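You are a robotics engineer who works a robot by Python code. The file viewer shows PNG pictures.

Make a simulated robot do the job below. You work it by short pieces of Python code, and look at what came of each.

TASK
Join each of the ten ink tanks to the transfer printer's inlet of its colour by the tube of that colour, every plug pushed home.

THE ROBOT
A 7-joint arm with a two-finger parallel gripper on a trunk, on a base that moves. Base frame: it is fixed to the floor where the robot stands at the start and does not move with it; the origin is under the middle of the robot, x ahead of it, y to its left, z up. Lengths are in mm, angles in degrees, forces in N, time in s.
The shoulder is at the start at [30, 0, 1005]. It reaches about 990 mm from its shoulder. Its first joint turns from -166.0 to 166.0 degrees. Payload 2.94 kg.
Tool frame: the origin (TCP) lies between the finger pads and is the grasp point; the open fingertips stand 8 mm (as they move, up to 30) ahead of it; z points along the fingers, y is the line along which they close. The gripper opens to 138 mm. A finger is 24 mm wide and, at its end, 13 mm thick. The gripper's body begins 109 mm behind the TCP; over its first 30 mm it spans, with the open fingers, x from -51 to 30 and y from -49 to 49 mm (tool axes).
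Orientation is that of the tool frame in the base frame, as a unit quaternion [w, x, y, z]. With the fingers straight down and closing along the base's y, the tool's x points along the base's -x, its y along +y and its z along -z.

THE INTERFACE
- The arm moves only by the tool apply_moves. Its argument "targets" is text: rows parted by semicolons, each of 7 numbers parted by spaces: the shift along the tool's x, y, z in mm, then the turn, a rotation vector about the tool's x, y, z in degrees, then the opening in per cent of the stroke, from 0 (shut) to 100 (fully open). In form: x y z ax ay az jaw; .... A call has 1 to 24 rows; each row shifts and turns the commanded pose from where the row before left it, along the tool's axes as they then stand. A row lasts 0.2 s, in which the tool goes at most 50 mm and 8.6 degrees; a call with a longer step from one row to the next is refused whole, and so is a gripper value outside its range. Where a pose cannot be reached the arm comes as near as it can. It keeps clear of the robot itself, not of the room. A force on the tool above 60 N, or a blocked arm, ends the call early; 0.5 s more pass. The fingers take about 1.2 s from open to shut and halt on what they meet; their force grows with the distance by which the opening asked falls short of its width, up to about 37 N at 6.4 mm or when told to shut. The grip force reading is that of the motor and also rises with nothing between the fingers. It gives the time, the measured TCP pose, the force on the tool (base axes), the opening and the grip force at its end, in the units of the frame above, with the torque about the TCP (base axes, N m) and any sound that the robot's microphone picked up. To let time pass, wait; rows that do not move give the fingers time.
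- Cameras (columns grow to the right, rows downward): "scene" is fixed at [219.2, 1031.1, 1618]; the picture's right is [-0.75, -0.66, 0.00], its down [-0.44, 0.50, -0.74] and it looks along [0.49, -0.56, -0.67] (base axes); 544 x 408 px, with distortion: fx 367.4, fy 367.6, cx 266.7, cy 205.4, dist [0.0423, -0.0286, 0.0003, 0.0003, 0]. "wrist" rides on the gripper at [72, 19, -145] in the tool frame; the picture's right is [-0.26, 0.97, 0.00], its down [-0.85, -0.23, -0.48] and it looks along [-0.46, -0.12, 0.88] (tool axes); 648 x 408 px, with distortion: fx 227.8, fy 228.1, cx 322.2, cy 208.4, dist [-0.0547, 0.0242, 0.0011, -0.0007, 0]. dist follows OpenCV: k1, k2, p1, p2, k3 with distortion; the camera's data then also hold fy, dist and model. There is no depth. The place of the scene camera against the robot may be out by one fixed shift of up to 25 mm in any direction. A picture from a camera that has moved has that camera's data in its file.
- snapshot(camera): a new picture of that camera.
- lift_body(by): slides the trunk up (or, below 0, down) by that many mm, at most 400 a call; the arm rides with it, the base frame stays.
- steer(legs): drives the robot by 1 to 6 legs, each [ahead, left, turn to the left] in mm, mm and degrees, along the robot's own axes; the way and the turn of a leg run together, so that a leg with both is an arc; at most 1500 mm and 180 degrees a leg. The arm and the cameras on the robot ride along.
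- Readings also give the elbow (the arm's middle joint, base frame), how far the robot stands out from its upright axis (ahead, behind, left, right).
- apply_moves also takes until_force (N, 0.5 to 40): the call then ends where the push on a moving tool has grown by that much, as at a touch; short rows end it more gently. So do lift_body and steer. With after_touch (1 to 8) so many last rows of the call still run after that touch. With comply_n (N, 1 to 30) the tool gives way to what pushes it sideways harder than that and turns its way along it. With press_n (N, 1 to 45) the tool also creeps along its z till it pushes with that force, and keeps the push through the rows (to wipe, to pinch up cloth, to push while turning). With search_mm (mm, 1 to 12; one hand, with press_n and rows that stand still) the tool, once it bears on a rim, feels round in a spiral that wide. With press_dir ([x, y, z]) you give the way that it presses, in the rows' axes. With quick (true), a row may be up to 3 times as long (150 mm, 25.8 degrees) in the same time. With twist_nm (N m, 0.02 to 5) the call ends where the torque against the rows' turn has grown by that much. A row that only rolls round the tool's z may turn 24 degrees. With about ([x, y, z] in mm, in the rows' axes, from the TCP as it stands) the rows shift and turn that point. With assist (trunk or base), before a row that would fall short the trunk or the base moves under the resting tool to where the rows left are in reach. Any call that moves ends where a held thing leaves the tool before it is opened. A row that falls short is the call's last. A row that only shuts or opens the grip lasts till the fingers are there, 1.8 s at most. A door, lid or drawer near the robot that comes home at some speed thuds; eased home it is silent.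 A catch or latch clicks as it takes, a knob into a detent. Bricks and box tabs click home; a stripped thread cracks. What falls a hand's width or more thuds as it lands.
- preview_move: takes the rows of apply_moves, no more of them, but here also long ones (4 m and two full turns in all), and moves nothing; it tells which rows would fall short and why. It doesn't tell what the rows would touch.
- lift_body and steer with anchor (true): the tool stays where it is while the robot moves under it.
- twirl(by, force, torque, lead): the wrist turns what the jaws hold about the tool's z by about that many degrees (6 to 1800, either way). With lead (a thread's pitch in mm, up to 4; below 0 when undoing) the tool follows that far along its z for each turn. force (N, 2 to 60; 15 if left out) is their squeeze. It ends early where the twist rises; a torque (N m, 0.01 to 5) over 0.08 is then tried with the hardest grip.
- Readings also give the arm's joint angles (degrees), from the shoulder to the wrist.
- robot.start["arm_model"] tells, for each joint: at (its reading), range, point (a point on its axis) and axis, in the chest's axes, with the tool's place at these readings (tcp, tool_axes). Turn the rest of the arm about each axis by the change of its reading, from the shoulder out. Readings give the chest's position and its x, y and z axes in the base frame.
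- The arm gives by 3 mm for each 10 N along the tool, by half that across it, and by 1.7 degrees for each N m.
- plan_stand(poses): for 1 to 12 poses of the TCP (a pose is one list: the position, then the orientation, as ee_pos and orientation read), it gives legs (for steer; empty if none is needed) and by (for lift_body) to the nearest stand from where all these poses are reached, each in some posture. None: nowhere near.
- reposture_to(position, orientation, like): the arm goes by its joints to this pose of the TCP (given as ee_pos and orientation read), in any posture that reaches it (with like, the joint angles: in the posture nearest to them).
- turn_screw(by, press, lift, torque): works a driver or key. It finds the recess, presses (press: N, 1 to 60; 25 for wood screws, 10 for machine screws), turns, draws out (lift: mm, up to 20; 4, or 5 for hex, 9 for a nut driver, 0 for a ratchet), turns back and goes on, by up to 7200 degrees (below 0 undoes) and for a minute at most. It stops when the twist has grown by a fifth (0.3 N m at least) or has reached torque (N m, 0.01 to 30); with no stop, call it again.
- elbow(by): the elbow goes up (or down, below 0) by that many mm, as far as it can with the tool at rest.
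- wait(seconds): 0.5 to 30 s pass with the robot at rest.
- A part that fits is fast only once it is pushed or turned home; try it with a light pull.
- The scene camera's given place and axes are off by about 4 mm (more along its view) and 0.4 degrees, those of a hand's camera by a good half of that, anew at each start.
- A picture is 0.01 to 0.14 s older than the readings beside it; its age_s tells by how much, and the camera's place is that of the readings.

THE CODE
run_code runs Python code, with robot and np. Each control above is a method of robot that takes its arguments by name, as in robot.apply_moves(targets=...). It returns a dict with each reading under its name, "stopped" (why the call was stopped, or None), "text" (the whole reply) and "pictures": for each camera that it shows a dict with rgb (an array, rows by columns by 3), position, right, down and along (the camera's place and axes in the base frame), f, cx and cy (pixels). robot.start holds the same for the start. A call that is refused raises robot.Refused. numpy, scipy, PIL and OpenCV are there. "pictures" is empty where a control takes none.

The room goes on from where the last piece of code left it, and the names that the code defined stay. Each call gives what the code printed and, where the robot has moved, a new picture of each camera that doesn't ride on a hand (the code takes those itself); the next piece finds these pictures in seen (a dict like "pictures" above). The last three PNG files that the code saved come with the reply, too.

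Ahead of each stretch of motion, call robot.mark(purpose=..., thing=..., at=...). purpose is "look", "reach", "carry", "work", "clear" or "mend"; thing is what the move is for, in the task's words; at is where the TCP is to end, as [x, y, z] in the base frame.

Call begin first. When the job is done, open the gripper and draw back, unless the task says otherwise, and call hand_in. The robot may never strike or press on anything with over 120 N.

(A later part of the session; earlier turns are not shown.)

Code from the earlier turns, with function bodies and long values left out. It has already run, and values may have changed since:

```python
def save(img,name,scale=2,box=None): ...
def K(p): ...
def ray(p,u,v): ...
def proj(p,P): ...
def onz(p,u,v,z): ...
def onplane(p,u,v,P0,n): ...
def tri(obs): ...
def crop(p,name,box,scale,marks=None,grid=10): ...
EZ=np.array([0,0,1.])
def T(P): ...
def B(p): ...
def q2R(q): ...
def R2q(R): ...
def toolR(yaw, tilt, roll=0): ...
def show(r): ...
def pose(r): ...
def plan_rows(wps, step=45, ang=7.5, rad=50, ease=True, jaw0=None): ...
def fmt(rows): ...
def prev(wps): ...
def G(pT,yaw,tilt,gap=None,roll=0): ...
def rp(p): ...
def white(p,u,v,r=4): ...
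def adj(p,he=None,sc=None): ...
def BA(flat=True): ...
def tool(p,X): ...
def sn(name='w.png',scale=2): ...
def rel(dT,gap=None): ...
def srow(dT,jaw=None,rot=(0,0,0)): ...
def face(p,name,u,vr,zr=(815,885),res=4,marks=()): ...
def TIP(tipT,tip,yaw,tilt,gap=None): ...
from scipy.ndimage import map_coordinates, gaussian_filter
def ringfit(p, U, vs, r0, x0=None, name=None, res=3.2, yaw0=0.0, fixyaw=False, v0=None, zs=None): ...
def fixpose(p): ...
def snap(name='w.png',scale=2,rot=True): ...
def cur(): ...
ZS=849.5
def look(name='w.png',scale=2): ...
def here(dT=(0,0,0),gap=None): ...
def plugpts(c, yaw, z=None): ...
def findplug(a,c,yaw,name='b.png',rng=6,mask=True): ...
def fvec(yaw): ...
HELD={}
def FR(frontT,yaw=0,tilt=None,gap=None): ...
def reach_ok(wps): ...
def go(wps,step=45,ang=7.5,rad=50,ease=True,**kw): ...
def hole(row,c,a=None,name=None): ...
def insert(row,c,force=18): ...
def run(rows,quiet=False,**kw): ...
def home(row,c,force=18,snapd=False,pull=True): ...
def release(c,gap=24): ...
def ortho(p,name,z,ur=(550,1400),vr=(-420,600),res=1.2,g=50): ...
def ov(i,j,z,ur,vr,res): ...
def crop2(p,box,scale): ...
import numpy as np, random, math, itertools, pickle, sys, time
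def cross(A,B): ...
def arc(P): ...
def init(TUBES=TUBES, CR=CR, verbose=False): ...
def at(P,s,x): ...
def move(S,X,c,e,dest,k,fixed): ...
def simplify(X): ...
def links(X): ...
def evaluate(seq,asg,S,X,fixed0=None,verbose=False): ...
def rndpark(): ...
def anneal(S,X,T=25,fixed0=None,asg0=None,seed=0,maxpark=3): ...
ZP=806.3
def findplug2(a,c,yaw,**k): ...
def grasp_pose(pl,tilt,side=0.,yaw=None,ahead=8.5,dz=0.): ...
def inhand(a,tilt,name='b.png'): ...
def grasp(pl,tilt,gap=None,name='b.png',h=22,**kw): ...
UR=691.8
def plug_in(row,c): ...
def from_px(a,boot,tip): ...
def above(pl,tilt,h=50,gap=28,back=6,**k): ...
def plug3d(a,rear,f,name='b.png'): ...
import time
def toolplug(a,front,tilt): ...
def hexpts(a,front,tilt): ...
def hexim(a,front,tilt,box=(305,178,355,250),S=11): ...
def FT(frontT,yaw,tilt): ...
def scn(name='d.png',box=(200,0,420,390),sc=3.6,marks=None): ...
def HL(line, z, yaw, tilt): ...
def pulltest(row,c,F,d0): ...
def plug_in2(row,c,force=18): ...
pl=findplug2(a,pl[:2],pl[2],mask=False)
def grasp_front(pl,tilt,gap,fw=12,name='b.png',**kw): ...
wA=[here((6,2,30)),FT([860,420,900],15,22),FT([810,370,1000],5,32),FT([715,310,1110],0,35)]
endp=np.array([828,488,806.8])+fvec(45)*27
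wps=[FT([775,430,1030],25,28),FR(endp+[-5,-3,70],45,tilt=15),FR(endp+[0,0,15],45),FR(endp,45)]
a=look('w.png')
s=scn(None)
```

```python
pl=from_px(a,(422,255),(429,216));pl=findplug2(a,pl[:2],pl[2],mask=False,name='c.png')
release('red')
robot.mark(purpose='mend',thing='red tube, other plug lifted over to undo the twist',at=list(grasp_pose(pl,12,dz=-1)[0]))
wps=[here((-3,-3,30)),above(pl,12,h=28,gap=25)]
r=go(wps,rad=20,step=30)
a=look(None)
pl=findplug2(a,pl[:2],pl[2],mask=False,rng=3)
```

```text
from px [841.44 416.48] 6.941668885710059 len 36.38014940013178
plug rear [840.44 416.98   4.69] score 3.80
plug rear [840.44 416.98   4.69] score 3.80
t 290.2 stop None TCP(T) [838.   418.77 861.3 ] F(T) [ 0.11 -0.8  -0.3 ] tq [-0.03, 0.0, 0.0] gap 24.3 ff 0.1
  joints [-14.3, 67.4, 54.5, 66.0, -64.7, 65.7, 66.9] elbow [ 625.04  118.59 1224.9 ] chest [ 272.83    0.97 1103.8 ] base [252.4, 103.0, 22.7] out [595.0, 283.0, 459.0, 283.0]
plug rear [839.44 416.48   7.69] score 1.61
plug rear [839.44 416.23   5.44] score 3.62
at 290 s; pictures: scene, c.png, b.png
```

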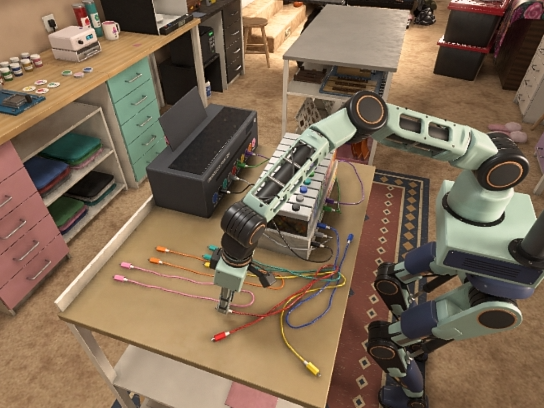

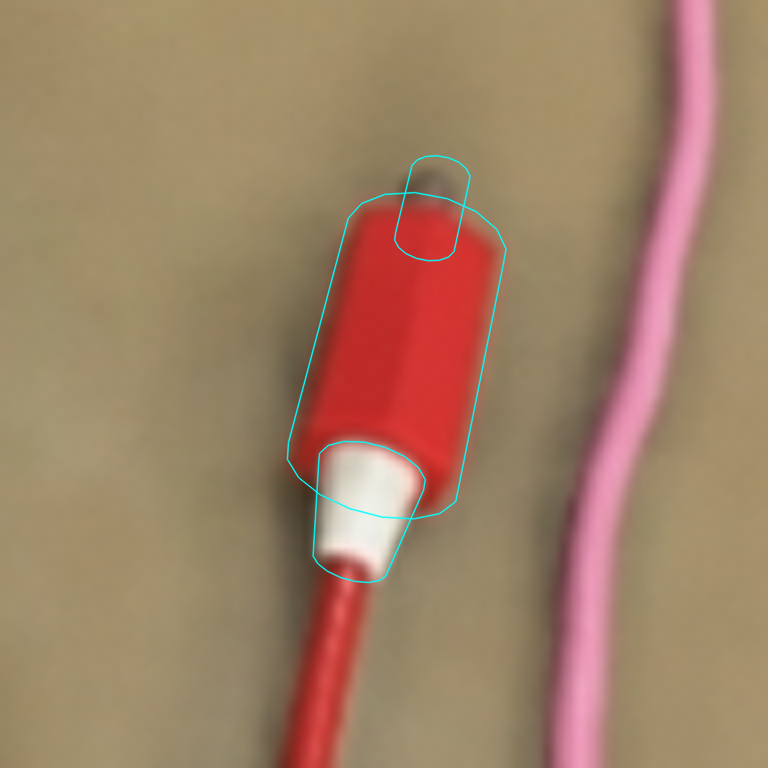

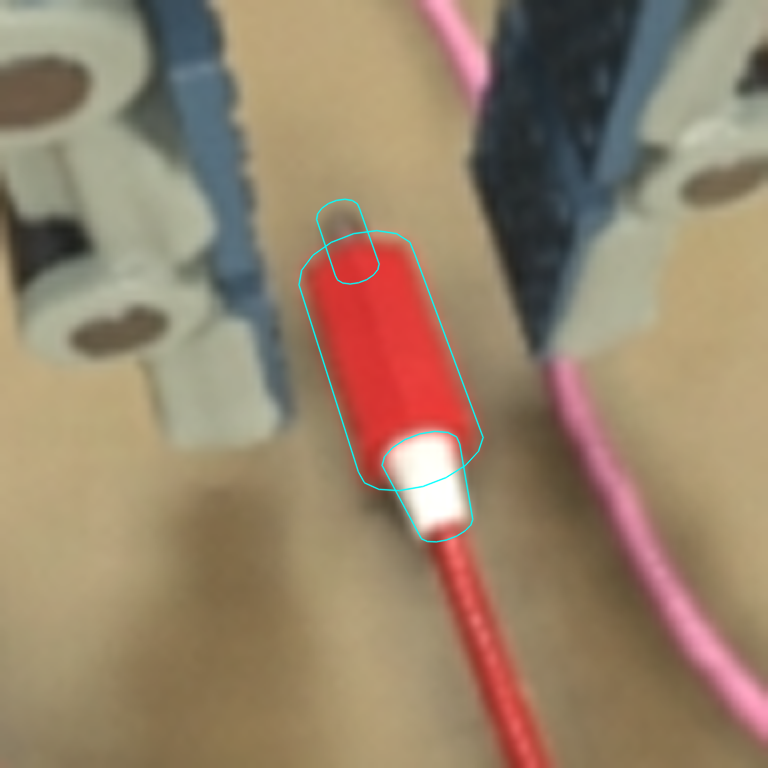

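```python
a=grasp(pl,12,gap=24,dz=1.0,h=14);print(HELD)
endp=np.array([750,478,806.8])+fvec(65)*27
wps=[here((-4,3,35)),FR([815,480,865],40),FR(endp+[3,-2,18],65),FR(endp,65)]
r=go(wps,step=28,rad=30)
a=look('w.png')
```

```text
t 291.9 stop None TCP(T) [841.96 415.77 834.2 ] F(T) [ 0.46 -1.8   0.7 ] tq [-0.01, -0.06, 0.01] gap 14.7 ff 36.9
  joints [-14.0, 69.3, 53.0, 66.4, -65.5, 62.8, 66.4] elbow [ 631.01  115.75 1211.3 ] chest [ 272.75    0.78 1103.8 ] base [252.4, 103.0, 22.7] out [599.0, 283.0, 454.0, 283.0]
grasp err [ 1.16 -2.54 -1.2 ]
plug rear [839.34 412.86  -0.64] score 3.74
front in tool [-17.11  -2.45  30.77] yaw diff -6.0
{'tilt': 12, 'front': array([-17.11,  -2.  ,  30.77])}
t 294.8 stop None TCP(T) [746.15 481.88 834.4 ] F(T) [ 0.47  0.35 -0.3 ] tq [0.01, -0.02, 0.0] gap 14.7 ff 36.8
  joints [-11.3, 71.6, 64.3, 76.6, -68.1, 59.1, 16.1] elbow [ 635.14  106.75 1197.5 ] chest [ 272.96    2.1  1102.4 ] base [252.4, 103.0, 22.7] out [525.0, 283.0, 503.0, 283.0]
at 295 s; pictures: scene, b.png, w.png
```

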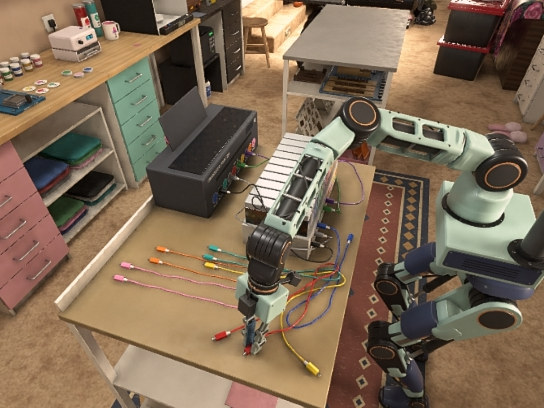

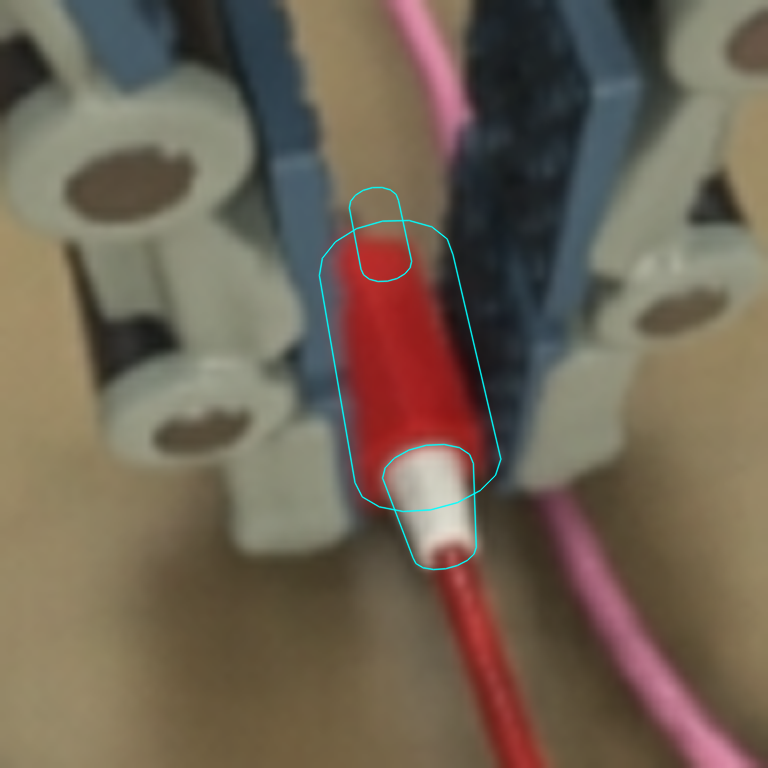

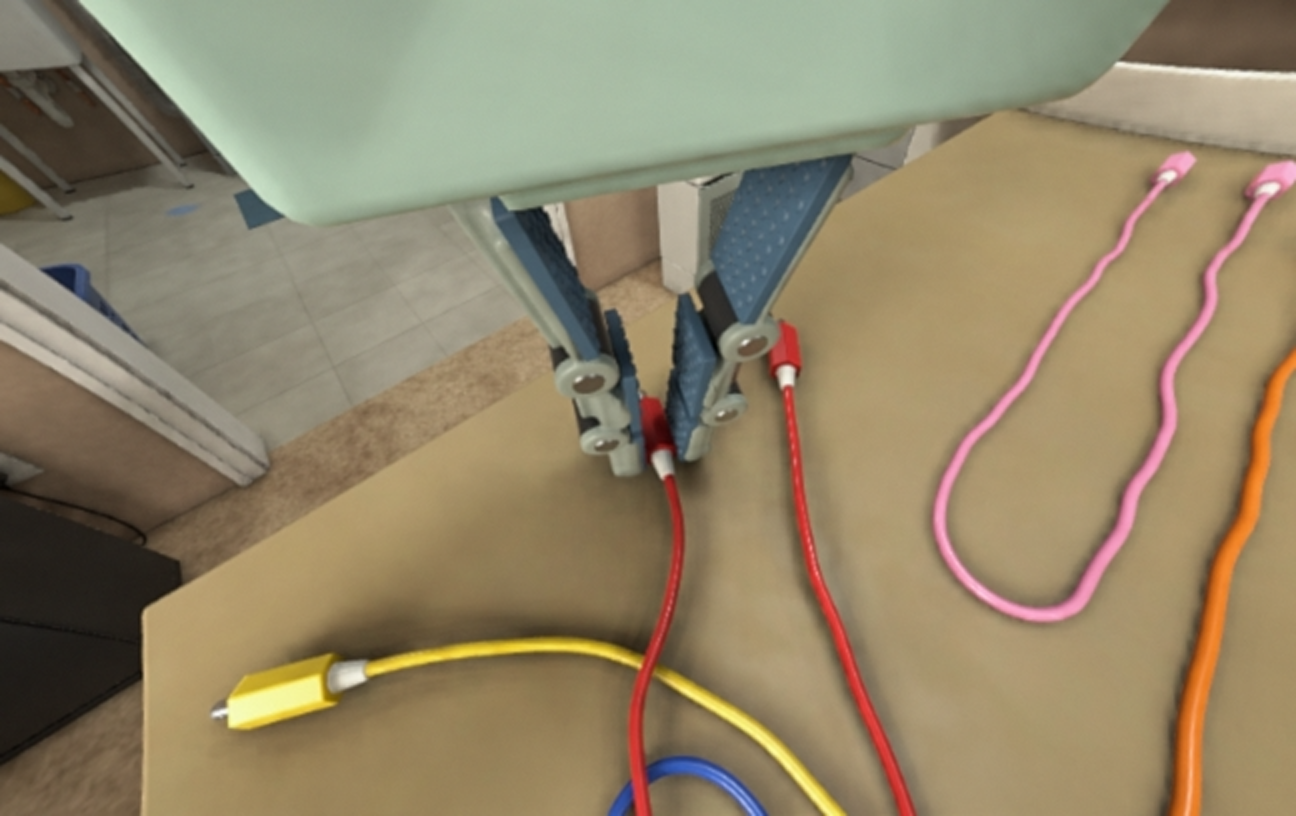

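```python
pl=np.array([828,488,45.]);pl=findplug2(a,pl[:2],pl[2],mask=False,name='c.png',rng=4)
release('red')
robot.mark(purpose='reach',thing='red tube plug',at=list(grasp_pose(pl,12,dz=-1.5)[0]))
wps=[here((2,-3,30)),above(pl,12,h=28,gap=26)]
r=go(wps,rad=20,step=30)
a=look('w.png')
pl=findplug2(a,pl[:2],pl[2],mask=False,rng=4)
s=scn(None);crop(s,'e.png',(270,220,370,340),11)
```

```text
plug rear [826.25 482.    45.75] score 2.98
plug rear [834.  486.   58.5] score 2.69
t 296.9 stop None TCP(T) [829.79 483.35 859.9 ] F(T) [-0.26  0.97  0.3 ] tq [0.03, -0.03, 0.01] gap 25.1 ff 0.0
  joints [-15.4, 75.4, 65.4, 56.1, -65.7, 66.8, 8.3] elbow [ 632.48  129.28 1177.3 ] chest [ 272.76    2.94 1102.8 ] base [252.4, 103.0, 22.7] out [605.0, 283.0, 505.0, 283.0]
plug rear [827. 479.  72.] score 2.85
plug rear [829.5  483.    62.25] score 2.67
at 297 s; pictures: scene, w.png, b.png, e.png
```

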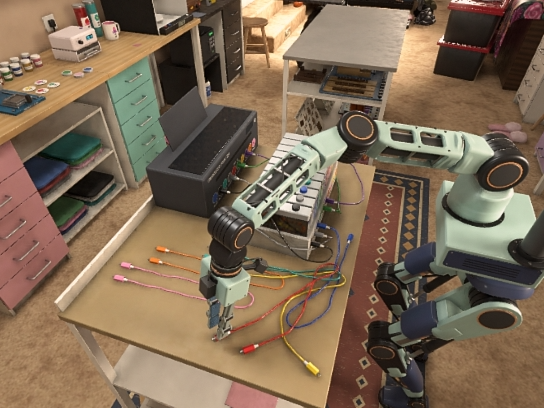

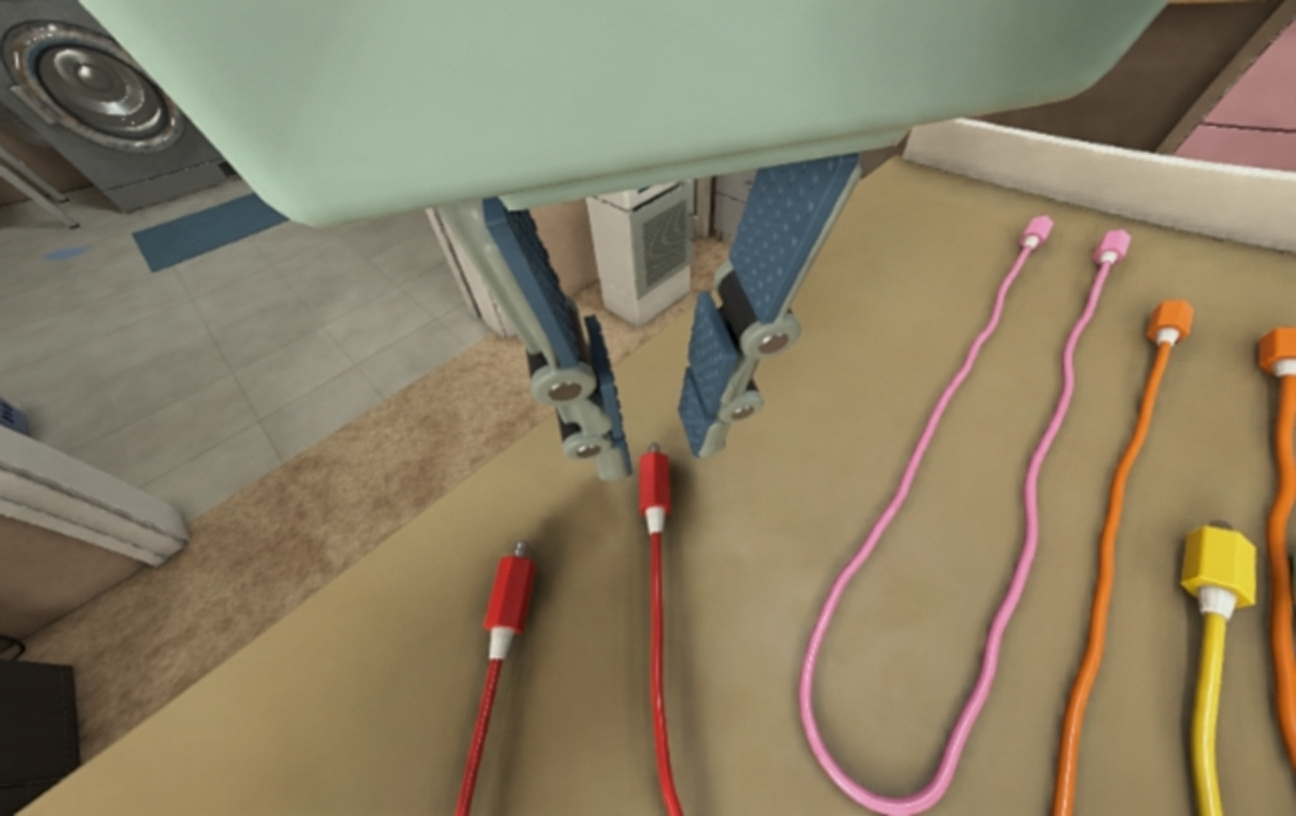

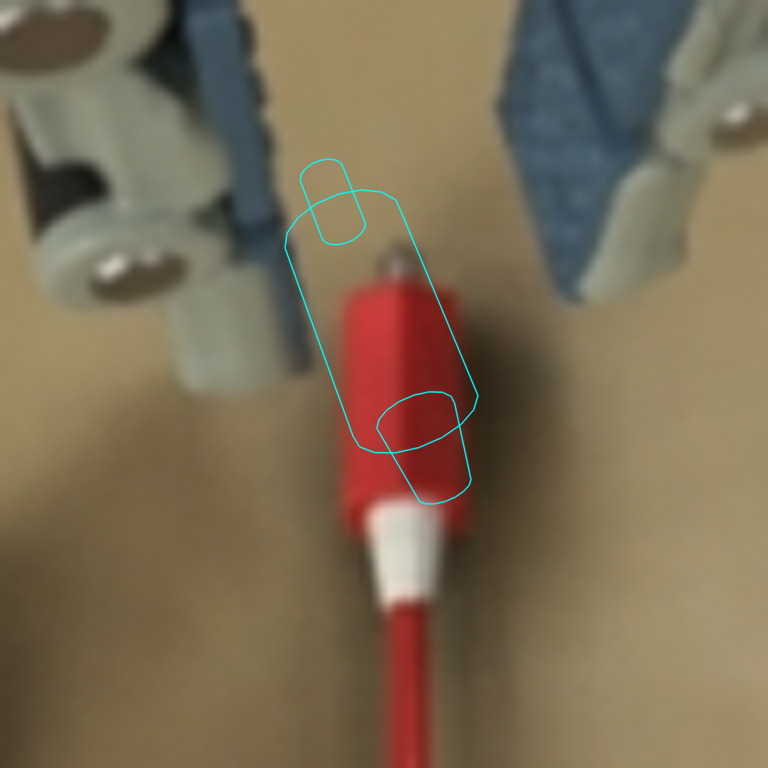

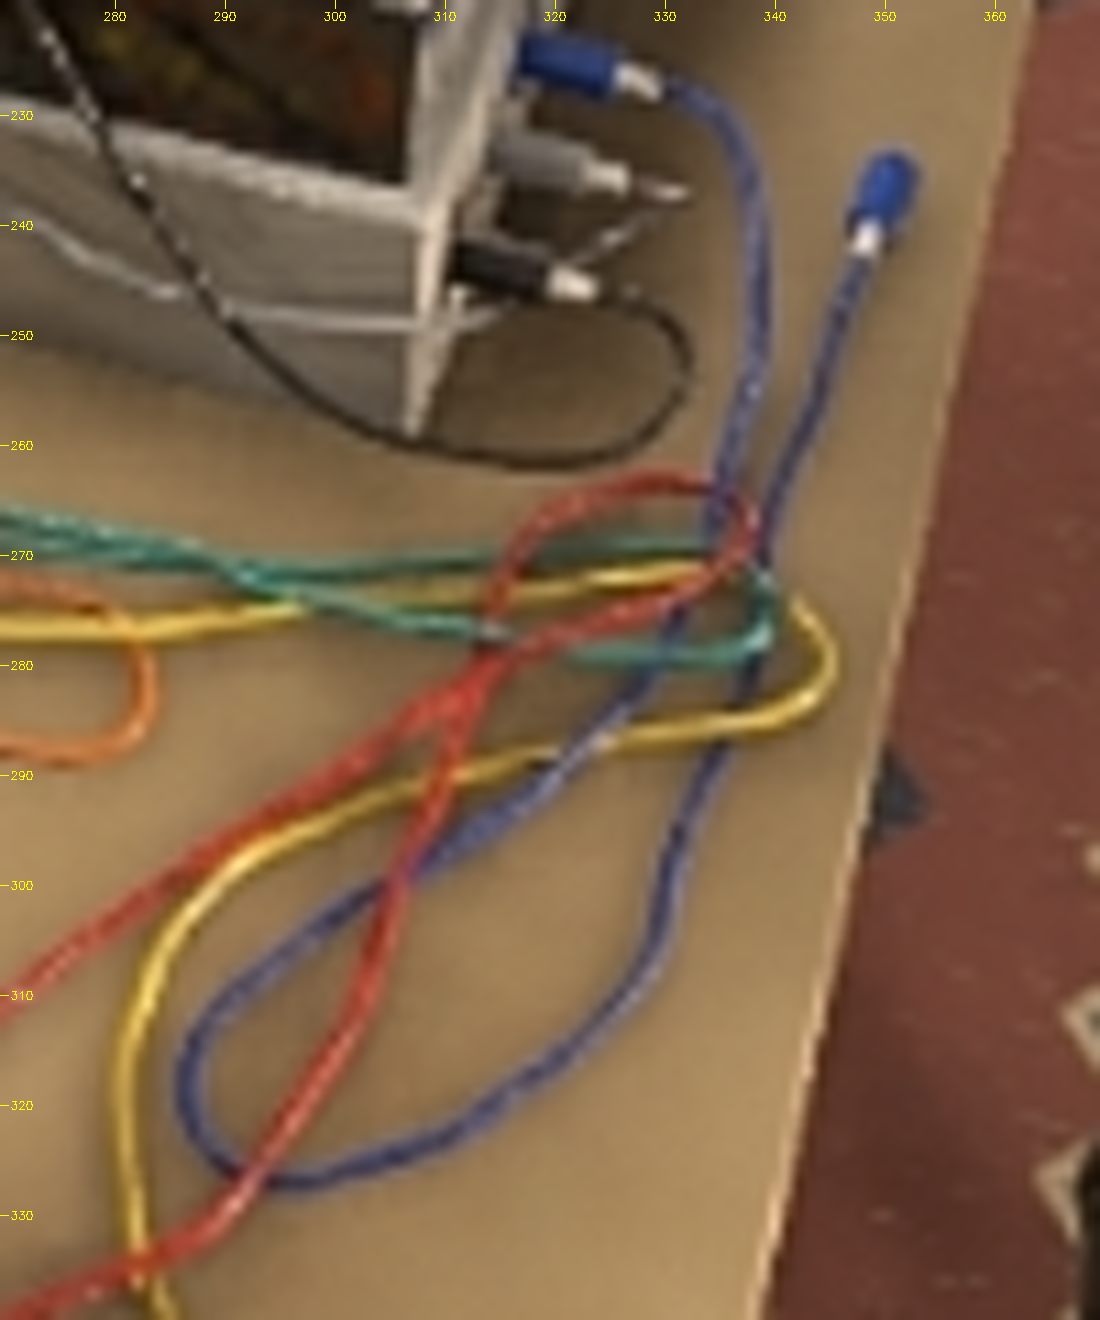

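```python
def autoplug(a,pl,name='b.png',rad=16):
    c=proj(a,B(np.r_[np.array(pl[:2])-fvec(pl[2])[:2]*4.5,ZP]));im=gaussian_filter(a['rgb'].astype(float).min(2),1.6)
    Y,X=np.mgrid[:im.shape[0],:im.shape[1]];m=np.hypot(X-c[0],Y-c[1])<rad
    k=np.argmax(np.where(m,im,0));b=white(a,X.ravel()[k],Y.ravel()[k],6);bT=T(onz(a,*b,ZP+1))
    lg=np.log(a['rgb'].astype(float)+8);lg=np.dstack([(lg-lg.mean(2,keepdims=True))*3,lg.mean(2)*.9])
    def smp(P):
        uv=proj(a,B(P));return np.stack([map_coordinates(lg[...,i],[uv[:,1],uv[:,0]],order=1) for i in range(4)],1)
    best=None
    for y in np.arange(pl[2]-40,pl[2]+40,1.):
        f=fvec(y);n=fvec(y+90);o=np.r_[bT[:2],ZP]
        S=smp(np.array([o+f*t+n*w for t in np.arange(10,28,2.) for w in(-4.5,0,4.5)]))
        ref=smp(np.array([o+f*9]*2))[0];e=np.linalg.norm(S-np.median(S,0),axis=1).mean()-0.0
        bg=smp(np.array([o+f*t+n*w for t in np.arange(10,28,3.) for w in(-12,12)]))
        sc=np.linalg.norm(bg-np.median(S,0),axis=1).mean()-2*e
        if best is None or sc>best[0]: best=(sc,y)
    y=best[1];c=bT[:2]+fvec(y)[:2]*4.5;print('boot',bT,'yaw',y)
    return findplug(a,c,y,rng=0,mask=False,name=name)
pl=autoplug(a,[822,475,45])
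```

```text
boot [816.42 472.82 807.3 ] yaw 44.0
plug rear [819.91 475.45  44.  ] score 3.46
at 297 s; pictures: b.png
```

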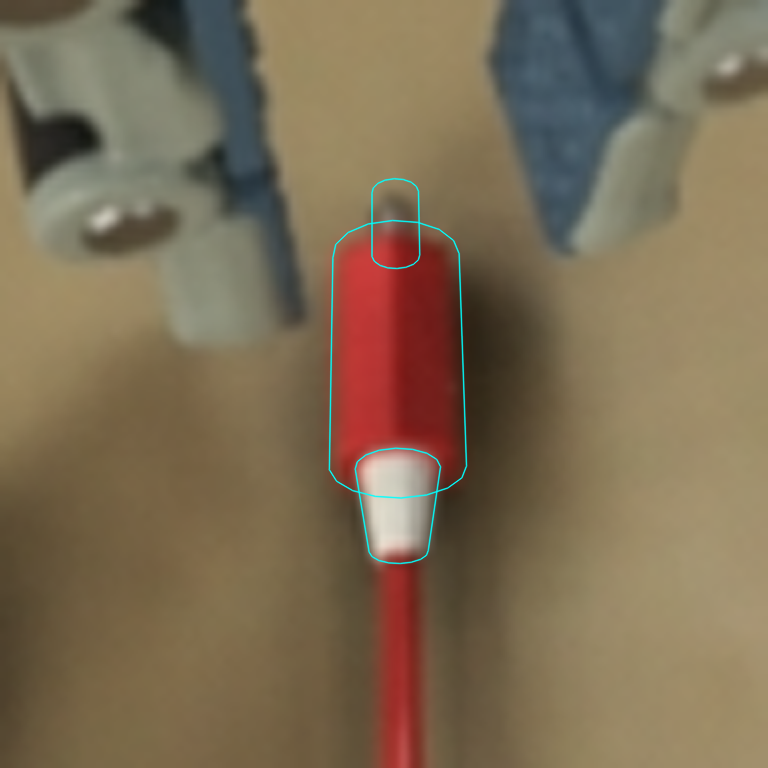

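```python
import inspect
print(pl)
a=look('w.png')
s=scn('s.png')
print(cur())
```

```text
[819.91 475.45  44.  ]
(array([588.66, 760.04, 860.04]), array([[-0.16, -0.99,  0.04],
       [-0.96,  0.16,  0.21],
       [-0.21, -0.  , -0.98]]))
at 297 s; pictures: w.png, s.png
```

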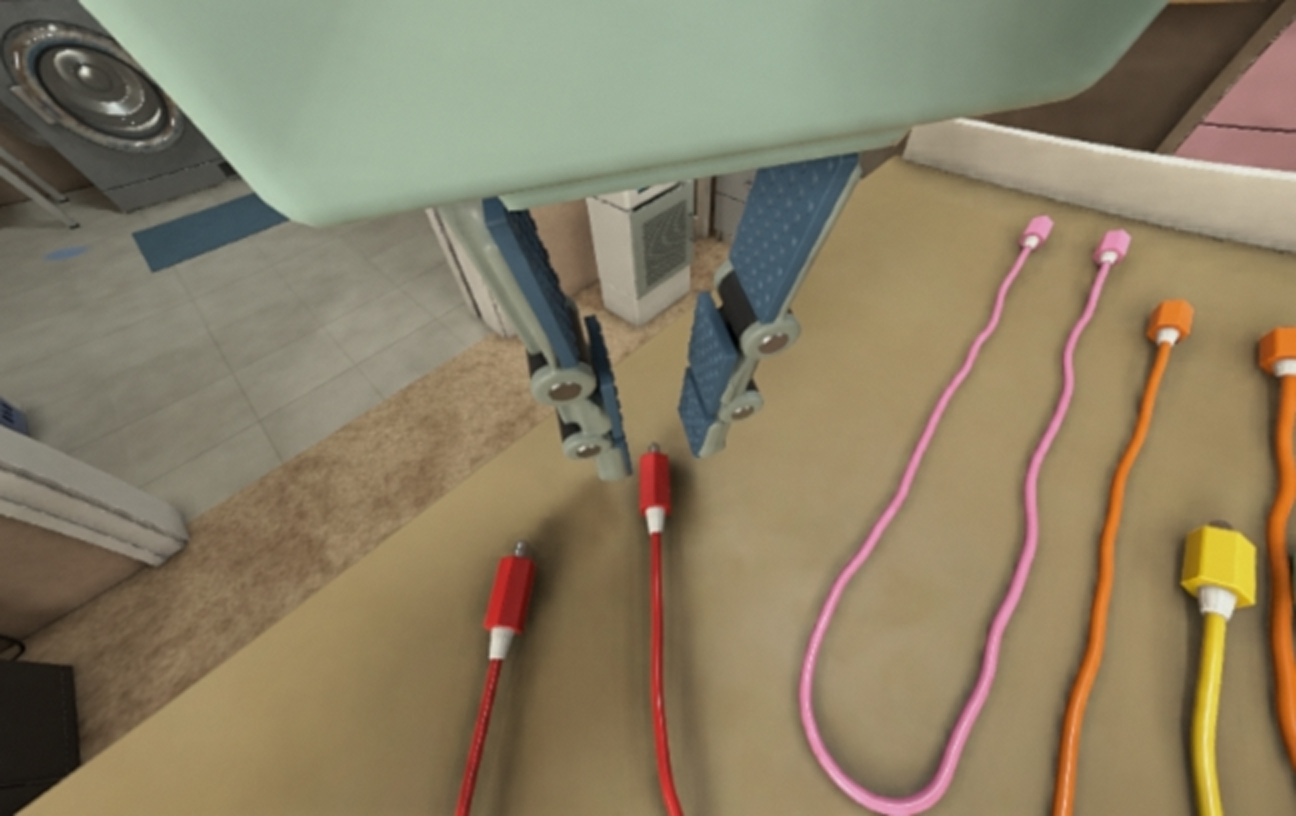

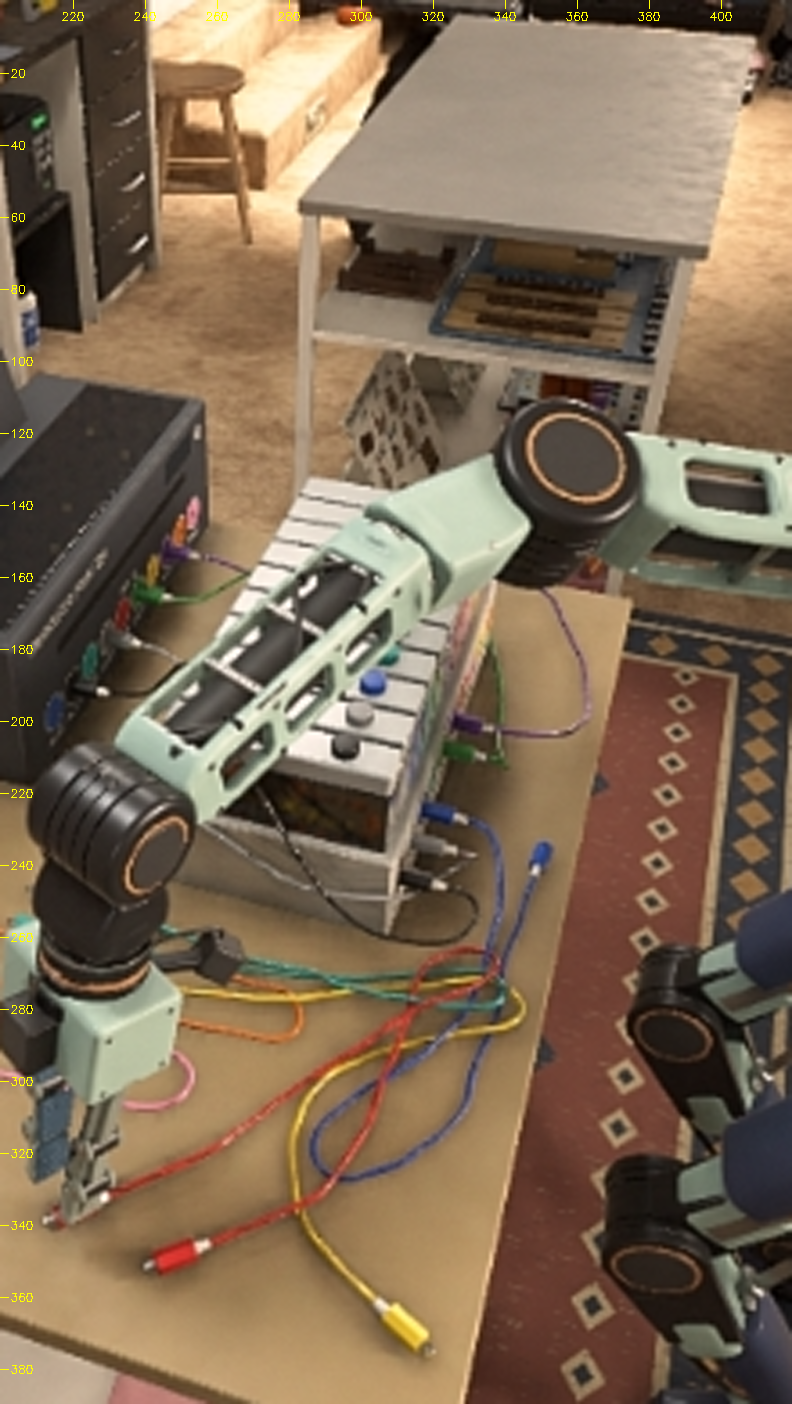

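```python
r=grasp(pl,12,gap=26,dz=-1.5)
print(HELD)
p=seen['scene'] if 'scene' in seen else None
s=scn()
crop(s,'s.png',(270,200,370,330),8)
```

```text
t 299.0 stop None TCP(T) [818.85 478.17 832.4 ] F(T) [ 0.17 -0.39 -0.1 ] tq [0.0, -0.01, 0.01] gap 15.1 ff 36.5
  joints [-16.0, 74.1, 60.1, 61.4, -66.5, 62.4, 27.6] elbow [ 631.7   131.86 1185.  ] chest [ 272.76    2.94 1102.8 ] base [252.4, 103.0, 22.7] out [589.0, 283.0, 508.0, 283.0]
grasp err [ 0.26 -1.08  1.7 ]
plug rear [820.75 474.38  38.03] score 3.17
front in tool [-18.17  -2.15  31.39] yaw diff -6.0
{'tilt': 12, 'front': array([-18.17,  -2.  ,  31.39])}
at 299 s; pictures: scene, b.png, d.png, s.png
```

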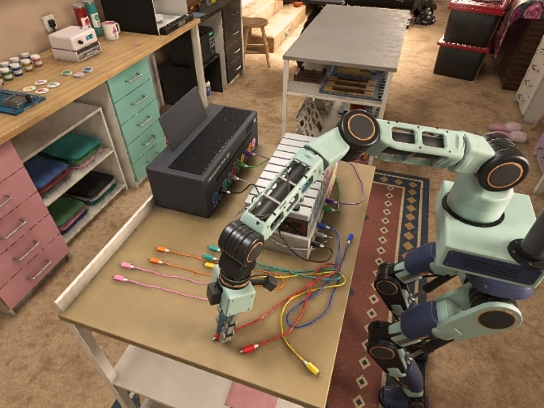

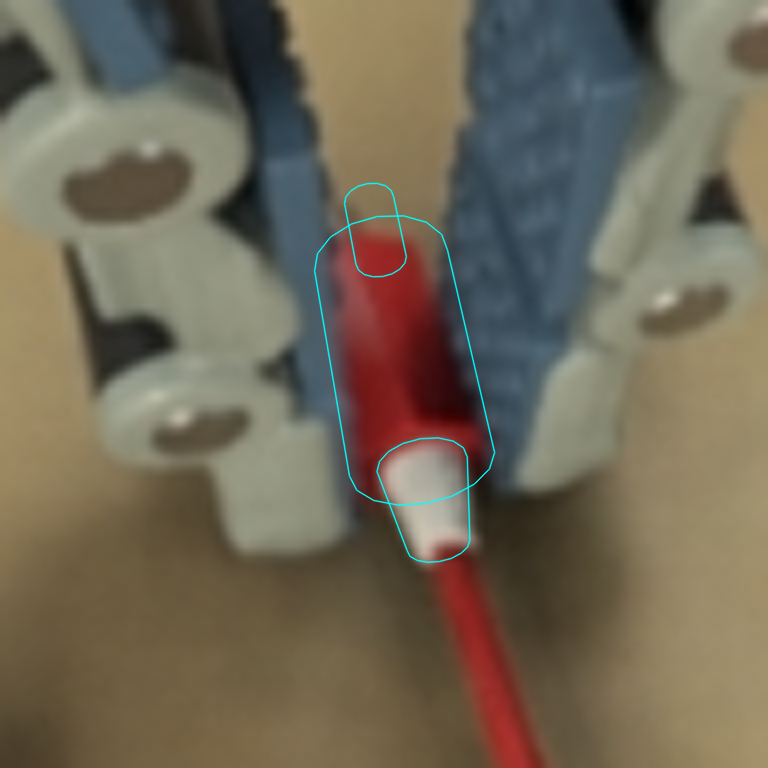

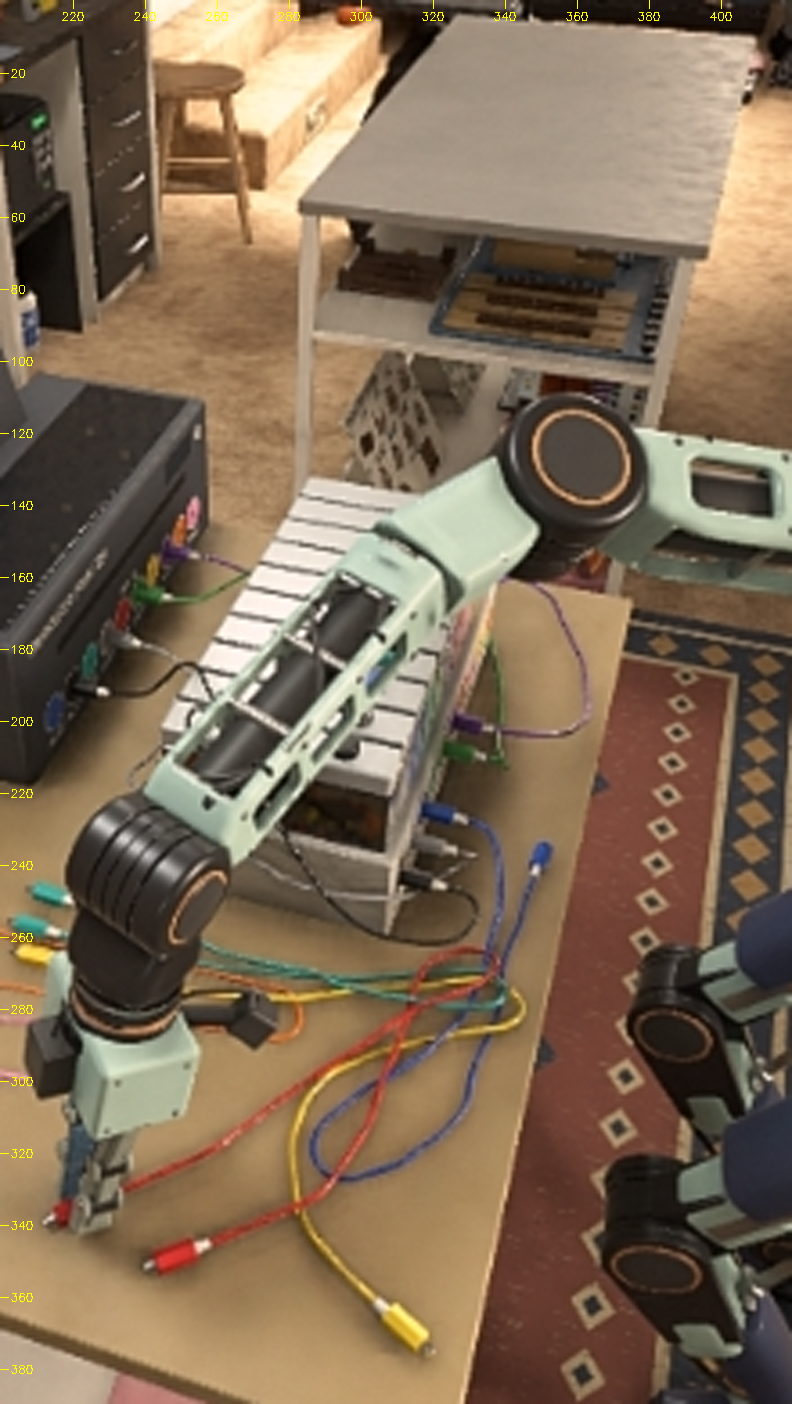

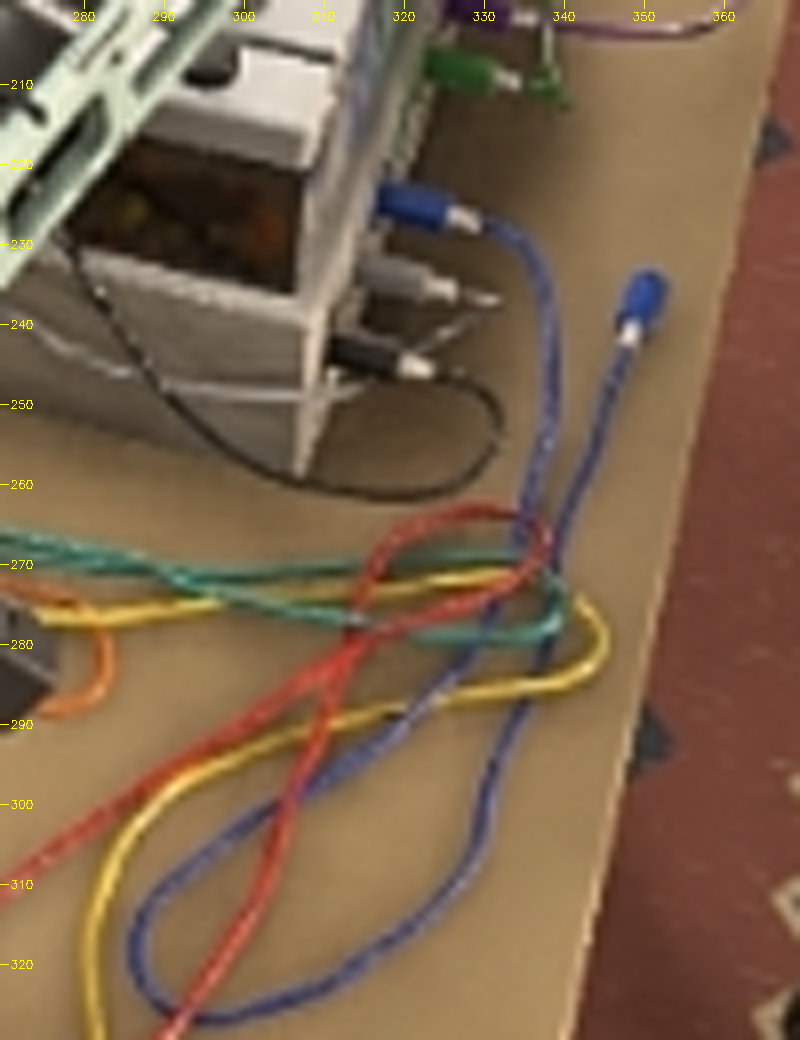

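```python
robot.mark(purpose='carry',thing='red tube plug to the red tank',at=list(B([UR-35,-68,880])))
w=[FT([832,484,870],44,12),FT([760,400,990],28,12),FT([680,230,1070],8,12)]
r=go(w)
a=look('w.png')
hexim(a,HELD['front'],12)
s=scn(); crop(s,'s.png',(240,150,380,360),5)
```

```text
t 301.8 stop None TCP(T) [ 652.96  229.62 1096.5 ] F(T) [-0.41  0.06  0.7 ] tq [0.01, -0.02, 0.0] gap 15.1 ff 36.8
  joints [44.8, 27.4, 100.6, 112.7, -38.9, 68.9, 61.4] elbow [ 442.05  -87.14 1426.3 ] chest [ 272.8     3.03 1103.2 ] base [252.4, 103.0, 22.7] out [410.0, 283.0, 283.0, 283.0]
at 302 s; pictures: scene, w.png, d.png, s.png
```

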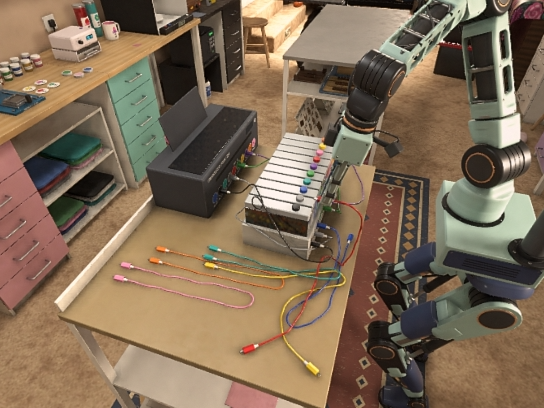

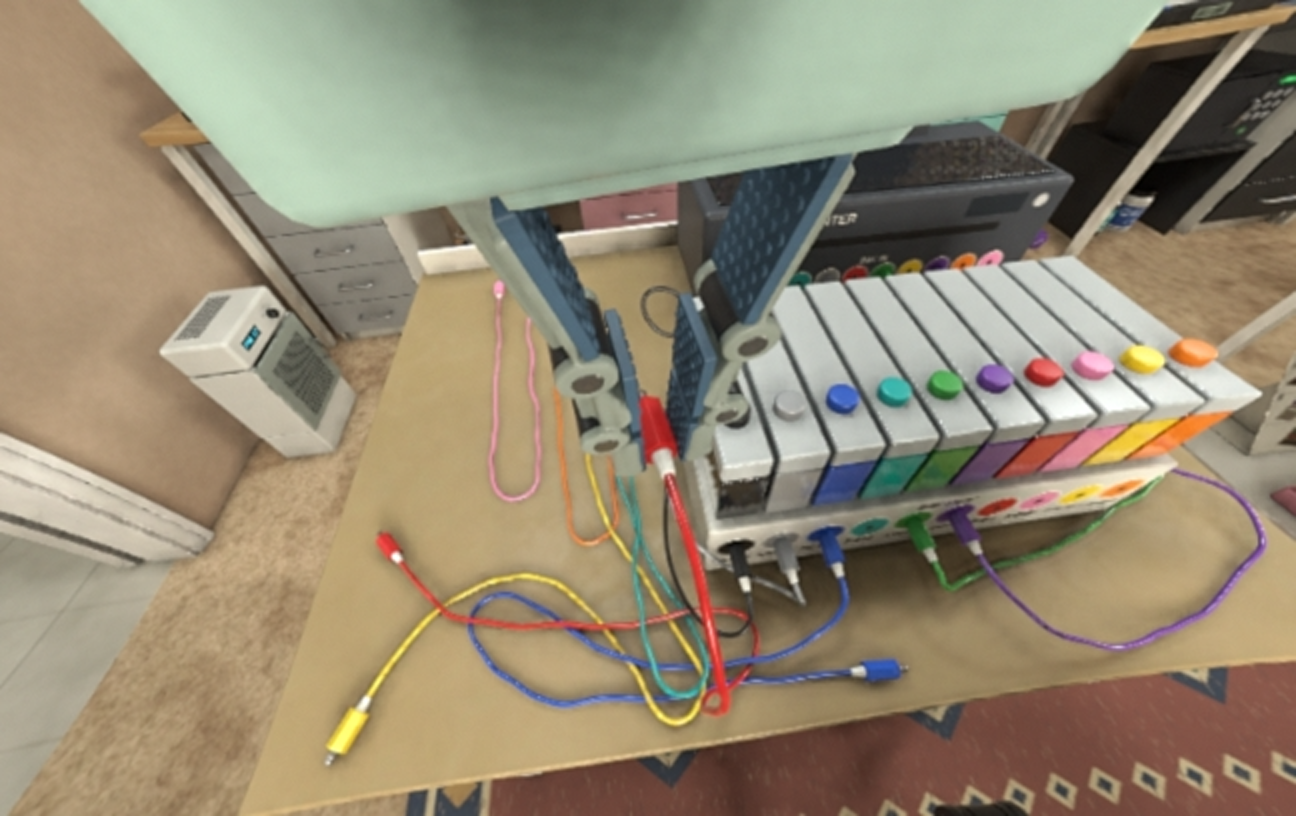

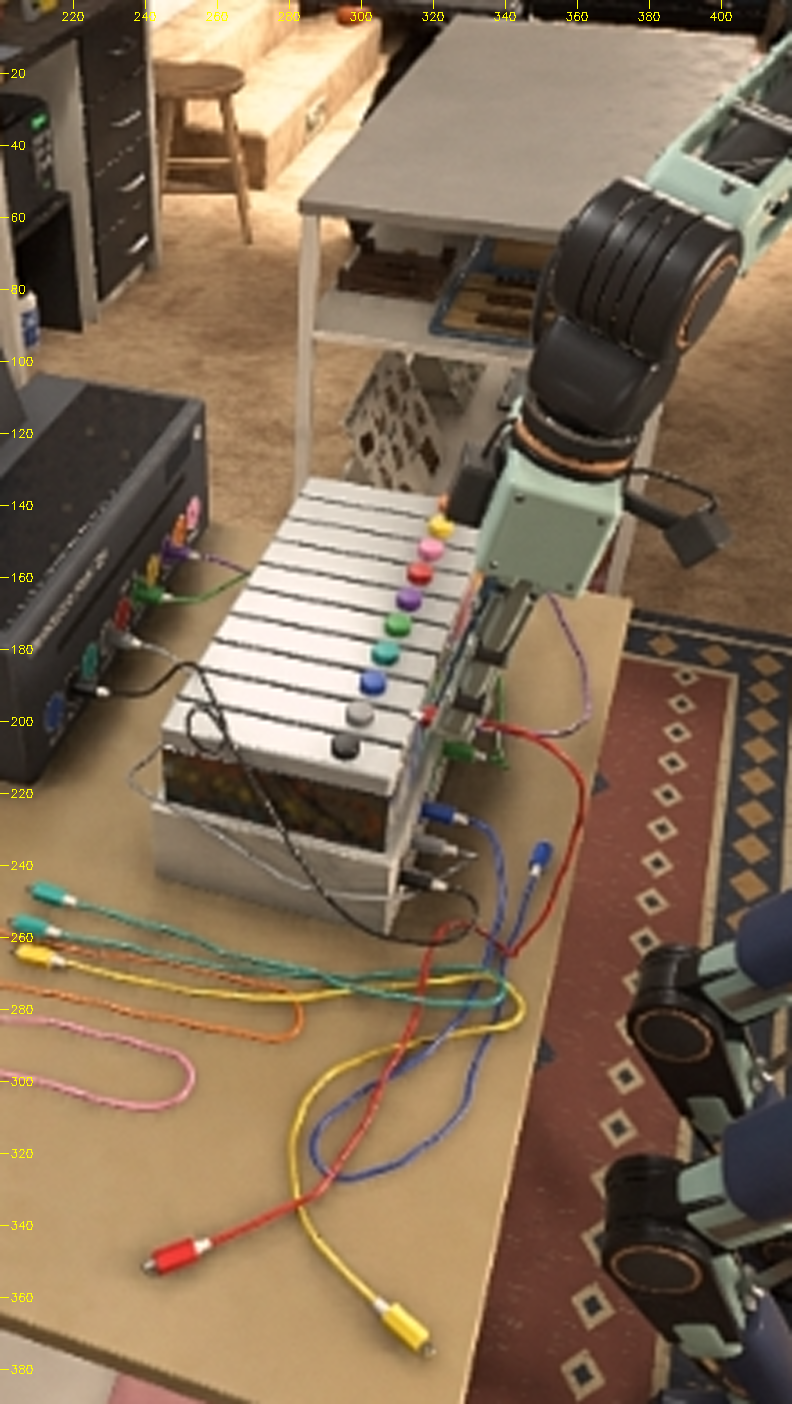

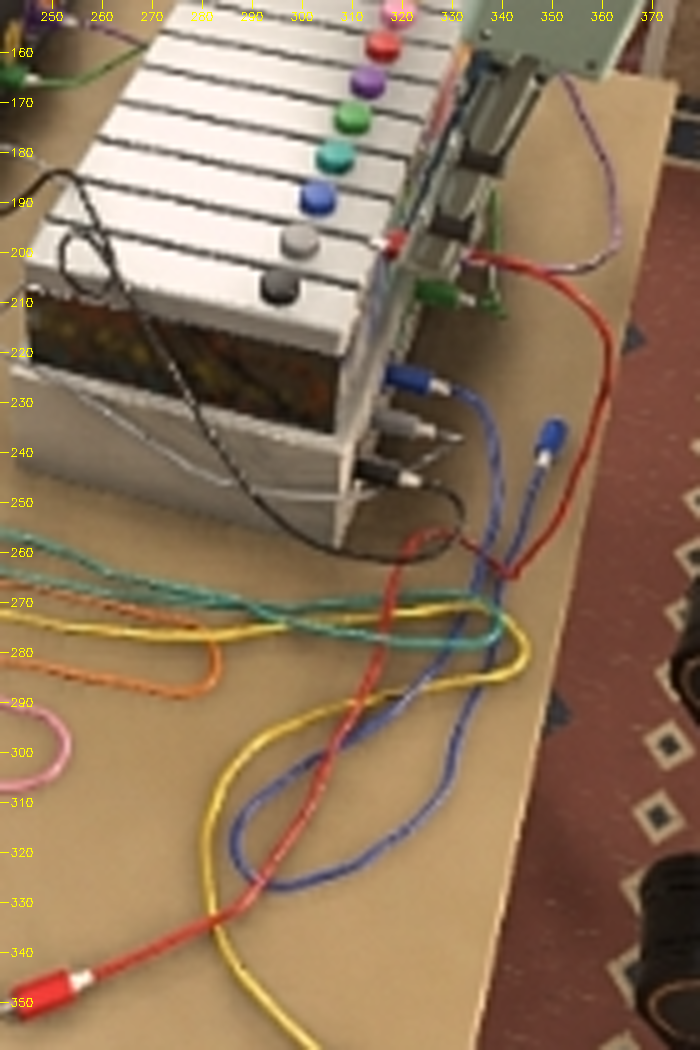

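```python
w=[FT([705,100,1075],-20,12),FT([690,-40,1000],-45,12),FT([662,-125,905],-45,12),FR([UR-28,-80,880],-10),FR([UR-22,-68,872],0)]
r=go(w,rad=40)
a=look('w.png')
print(hole('R','red',a,name='h.png'))
hexim(a,HELD['front'],12)
```

```text
t 305.9 stop None TCP(T) [646.29 -67.2  900.9 ] F(T) [-0.22 -0.02  0.  ] tq [0.0, 0.02, 0.0] gap 15.1 ff 36.9
  joints [86.4, 45.1, 86.3, 140.9, -71.0, 46.7, 50.9] elbow [ 353.9  -251.38 1352.8 ] chest [ 272.76    2.94 1102.5 ] base [252.4, 103.0, 22.7] out [397.0, 283.0, 283.0, 330.0]
ringfit [ 0.    0.54  0.43  0.17 15.77  0.21] sd [0.06 0.06 0.09 0.03 0.03 0.03] n 261 mad 0.16483513741881953
hole T [691.8  -67.16 849.93] in tool [-33.74  -1.96  58.98] to go [ 20.86   0.13 -23.84]
(array([666.59, 196.88, 849.93]), {'position': array([ 524.29,  161.14, 1028.68]), 'right': array([ 0.13, -0.99, -0.06]), 'down': array([-0.77, -0.06, -0.64]), 'along': array([ 0.63,  0.13, -0.77]), 'f': 227.8, 'cx': 324.8, 'cy': 198.6, 'fy': 228.1, 'dist': array([-0.05,  0.02, -0.  ,  0.  ,  0.  ]), 'model': 'radial', 'age_s': 0.034, 'rgb': array([[[147,  72,  99],
        [142,  66,  94],
        [132,  57,  85],
        ...,
        [144, 117,  86],
        [149, 121,  89],
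        [150, 122,  89]],

       [[137,  65,  90],
        [142,  68,  95],
        [138,  62,  91],
        ...,
        [146, 118,  87],
        [148, 119,  88],
        [148, 119,  87]],

       [[139,  77,  95],
        [133,  66,  88],
        [138,  66,  92],
        ...,
        [146, 119,  86],
        [149, 121,  90],
        [146, 119,  88]],

       ...,

       [[112,  89,  70],
        [111,  90,  70],
        [104,  85,  66],
        ...,
        [161, 127,  83],
        [162, 128,  83],
        [161, 128,  81]],

       [[117,  77,  67],
        [115,  79,  67],
        [107,  76,  63],
        ...,
        [154, 121,  79],
        [160, 127,  83],
        [162, 128,  83]],

       [[115,  56,  52],
        [115,  61,  57],
        [113,  67,  61],
        ...,
        [150, 118,  77],
        [156, 124,  80],
        [161, 128,  83]]], shape=(408, 648, 3), dtype=uint8), 'R': array([[-0.91, -0.38,  0.19],
       [-0.37,  0.93,  0.08],
       [-0.2 ,  0.  , -0.98]]), 'P': array([624.17, 181.65, 900.82]), 'gap': 15.1}, array([ 20.86,   0.13, -23.84]))
at 306 s; pictures: scene, w.png, h.png
```

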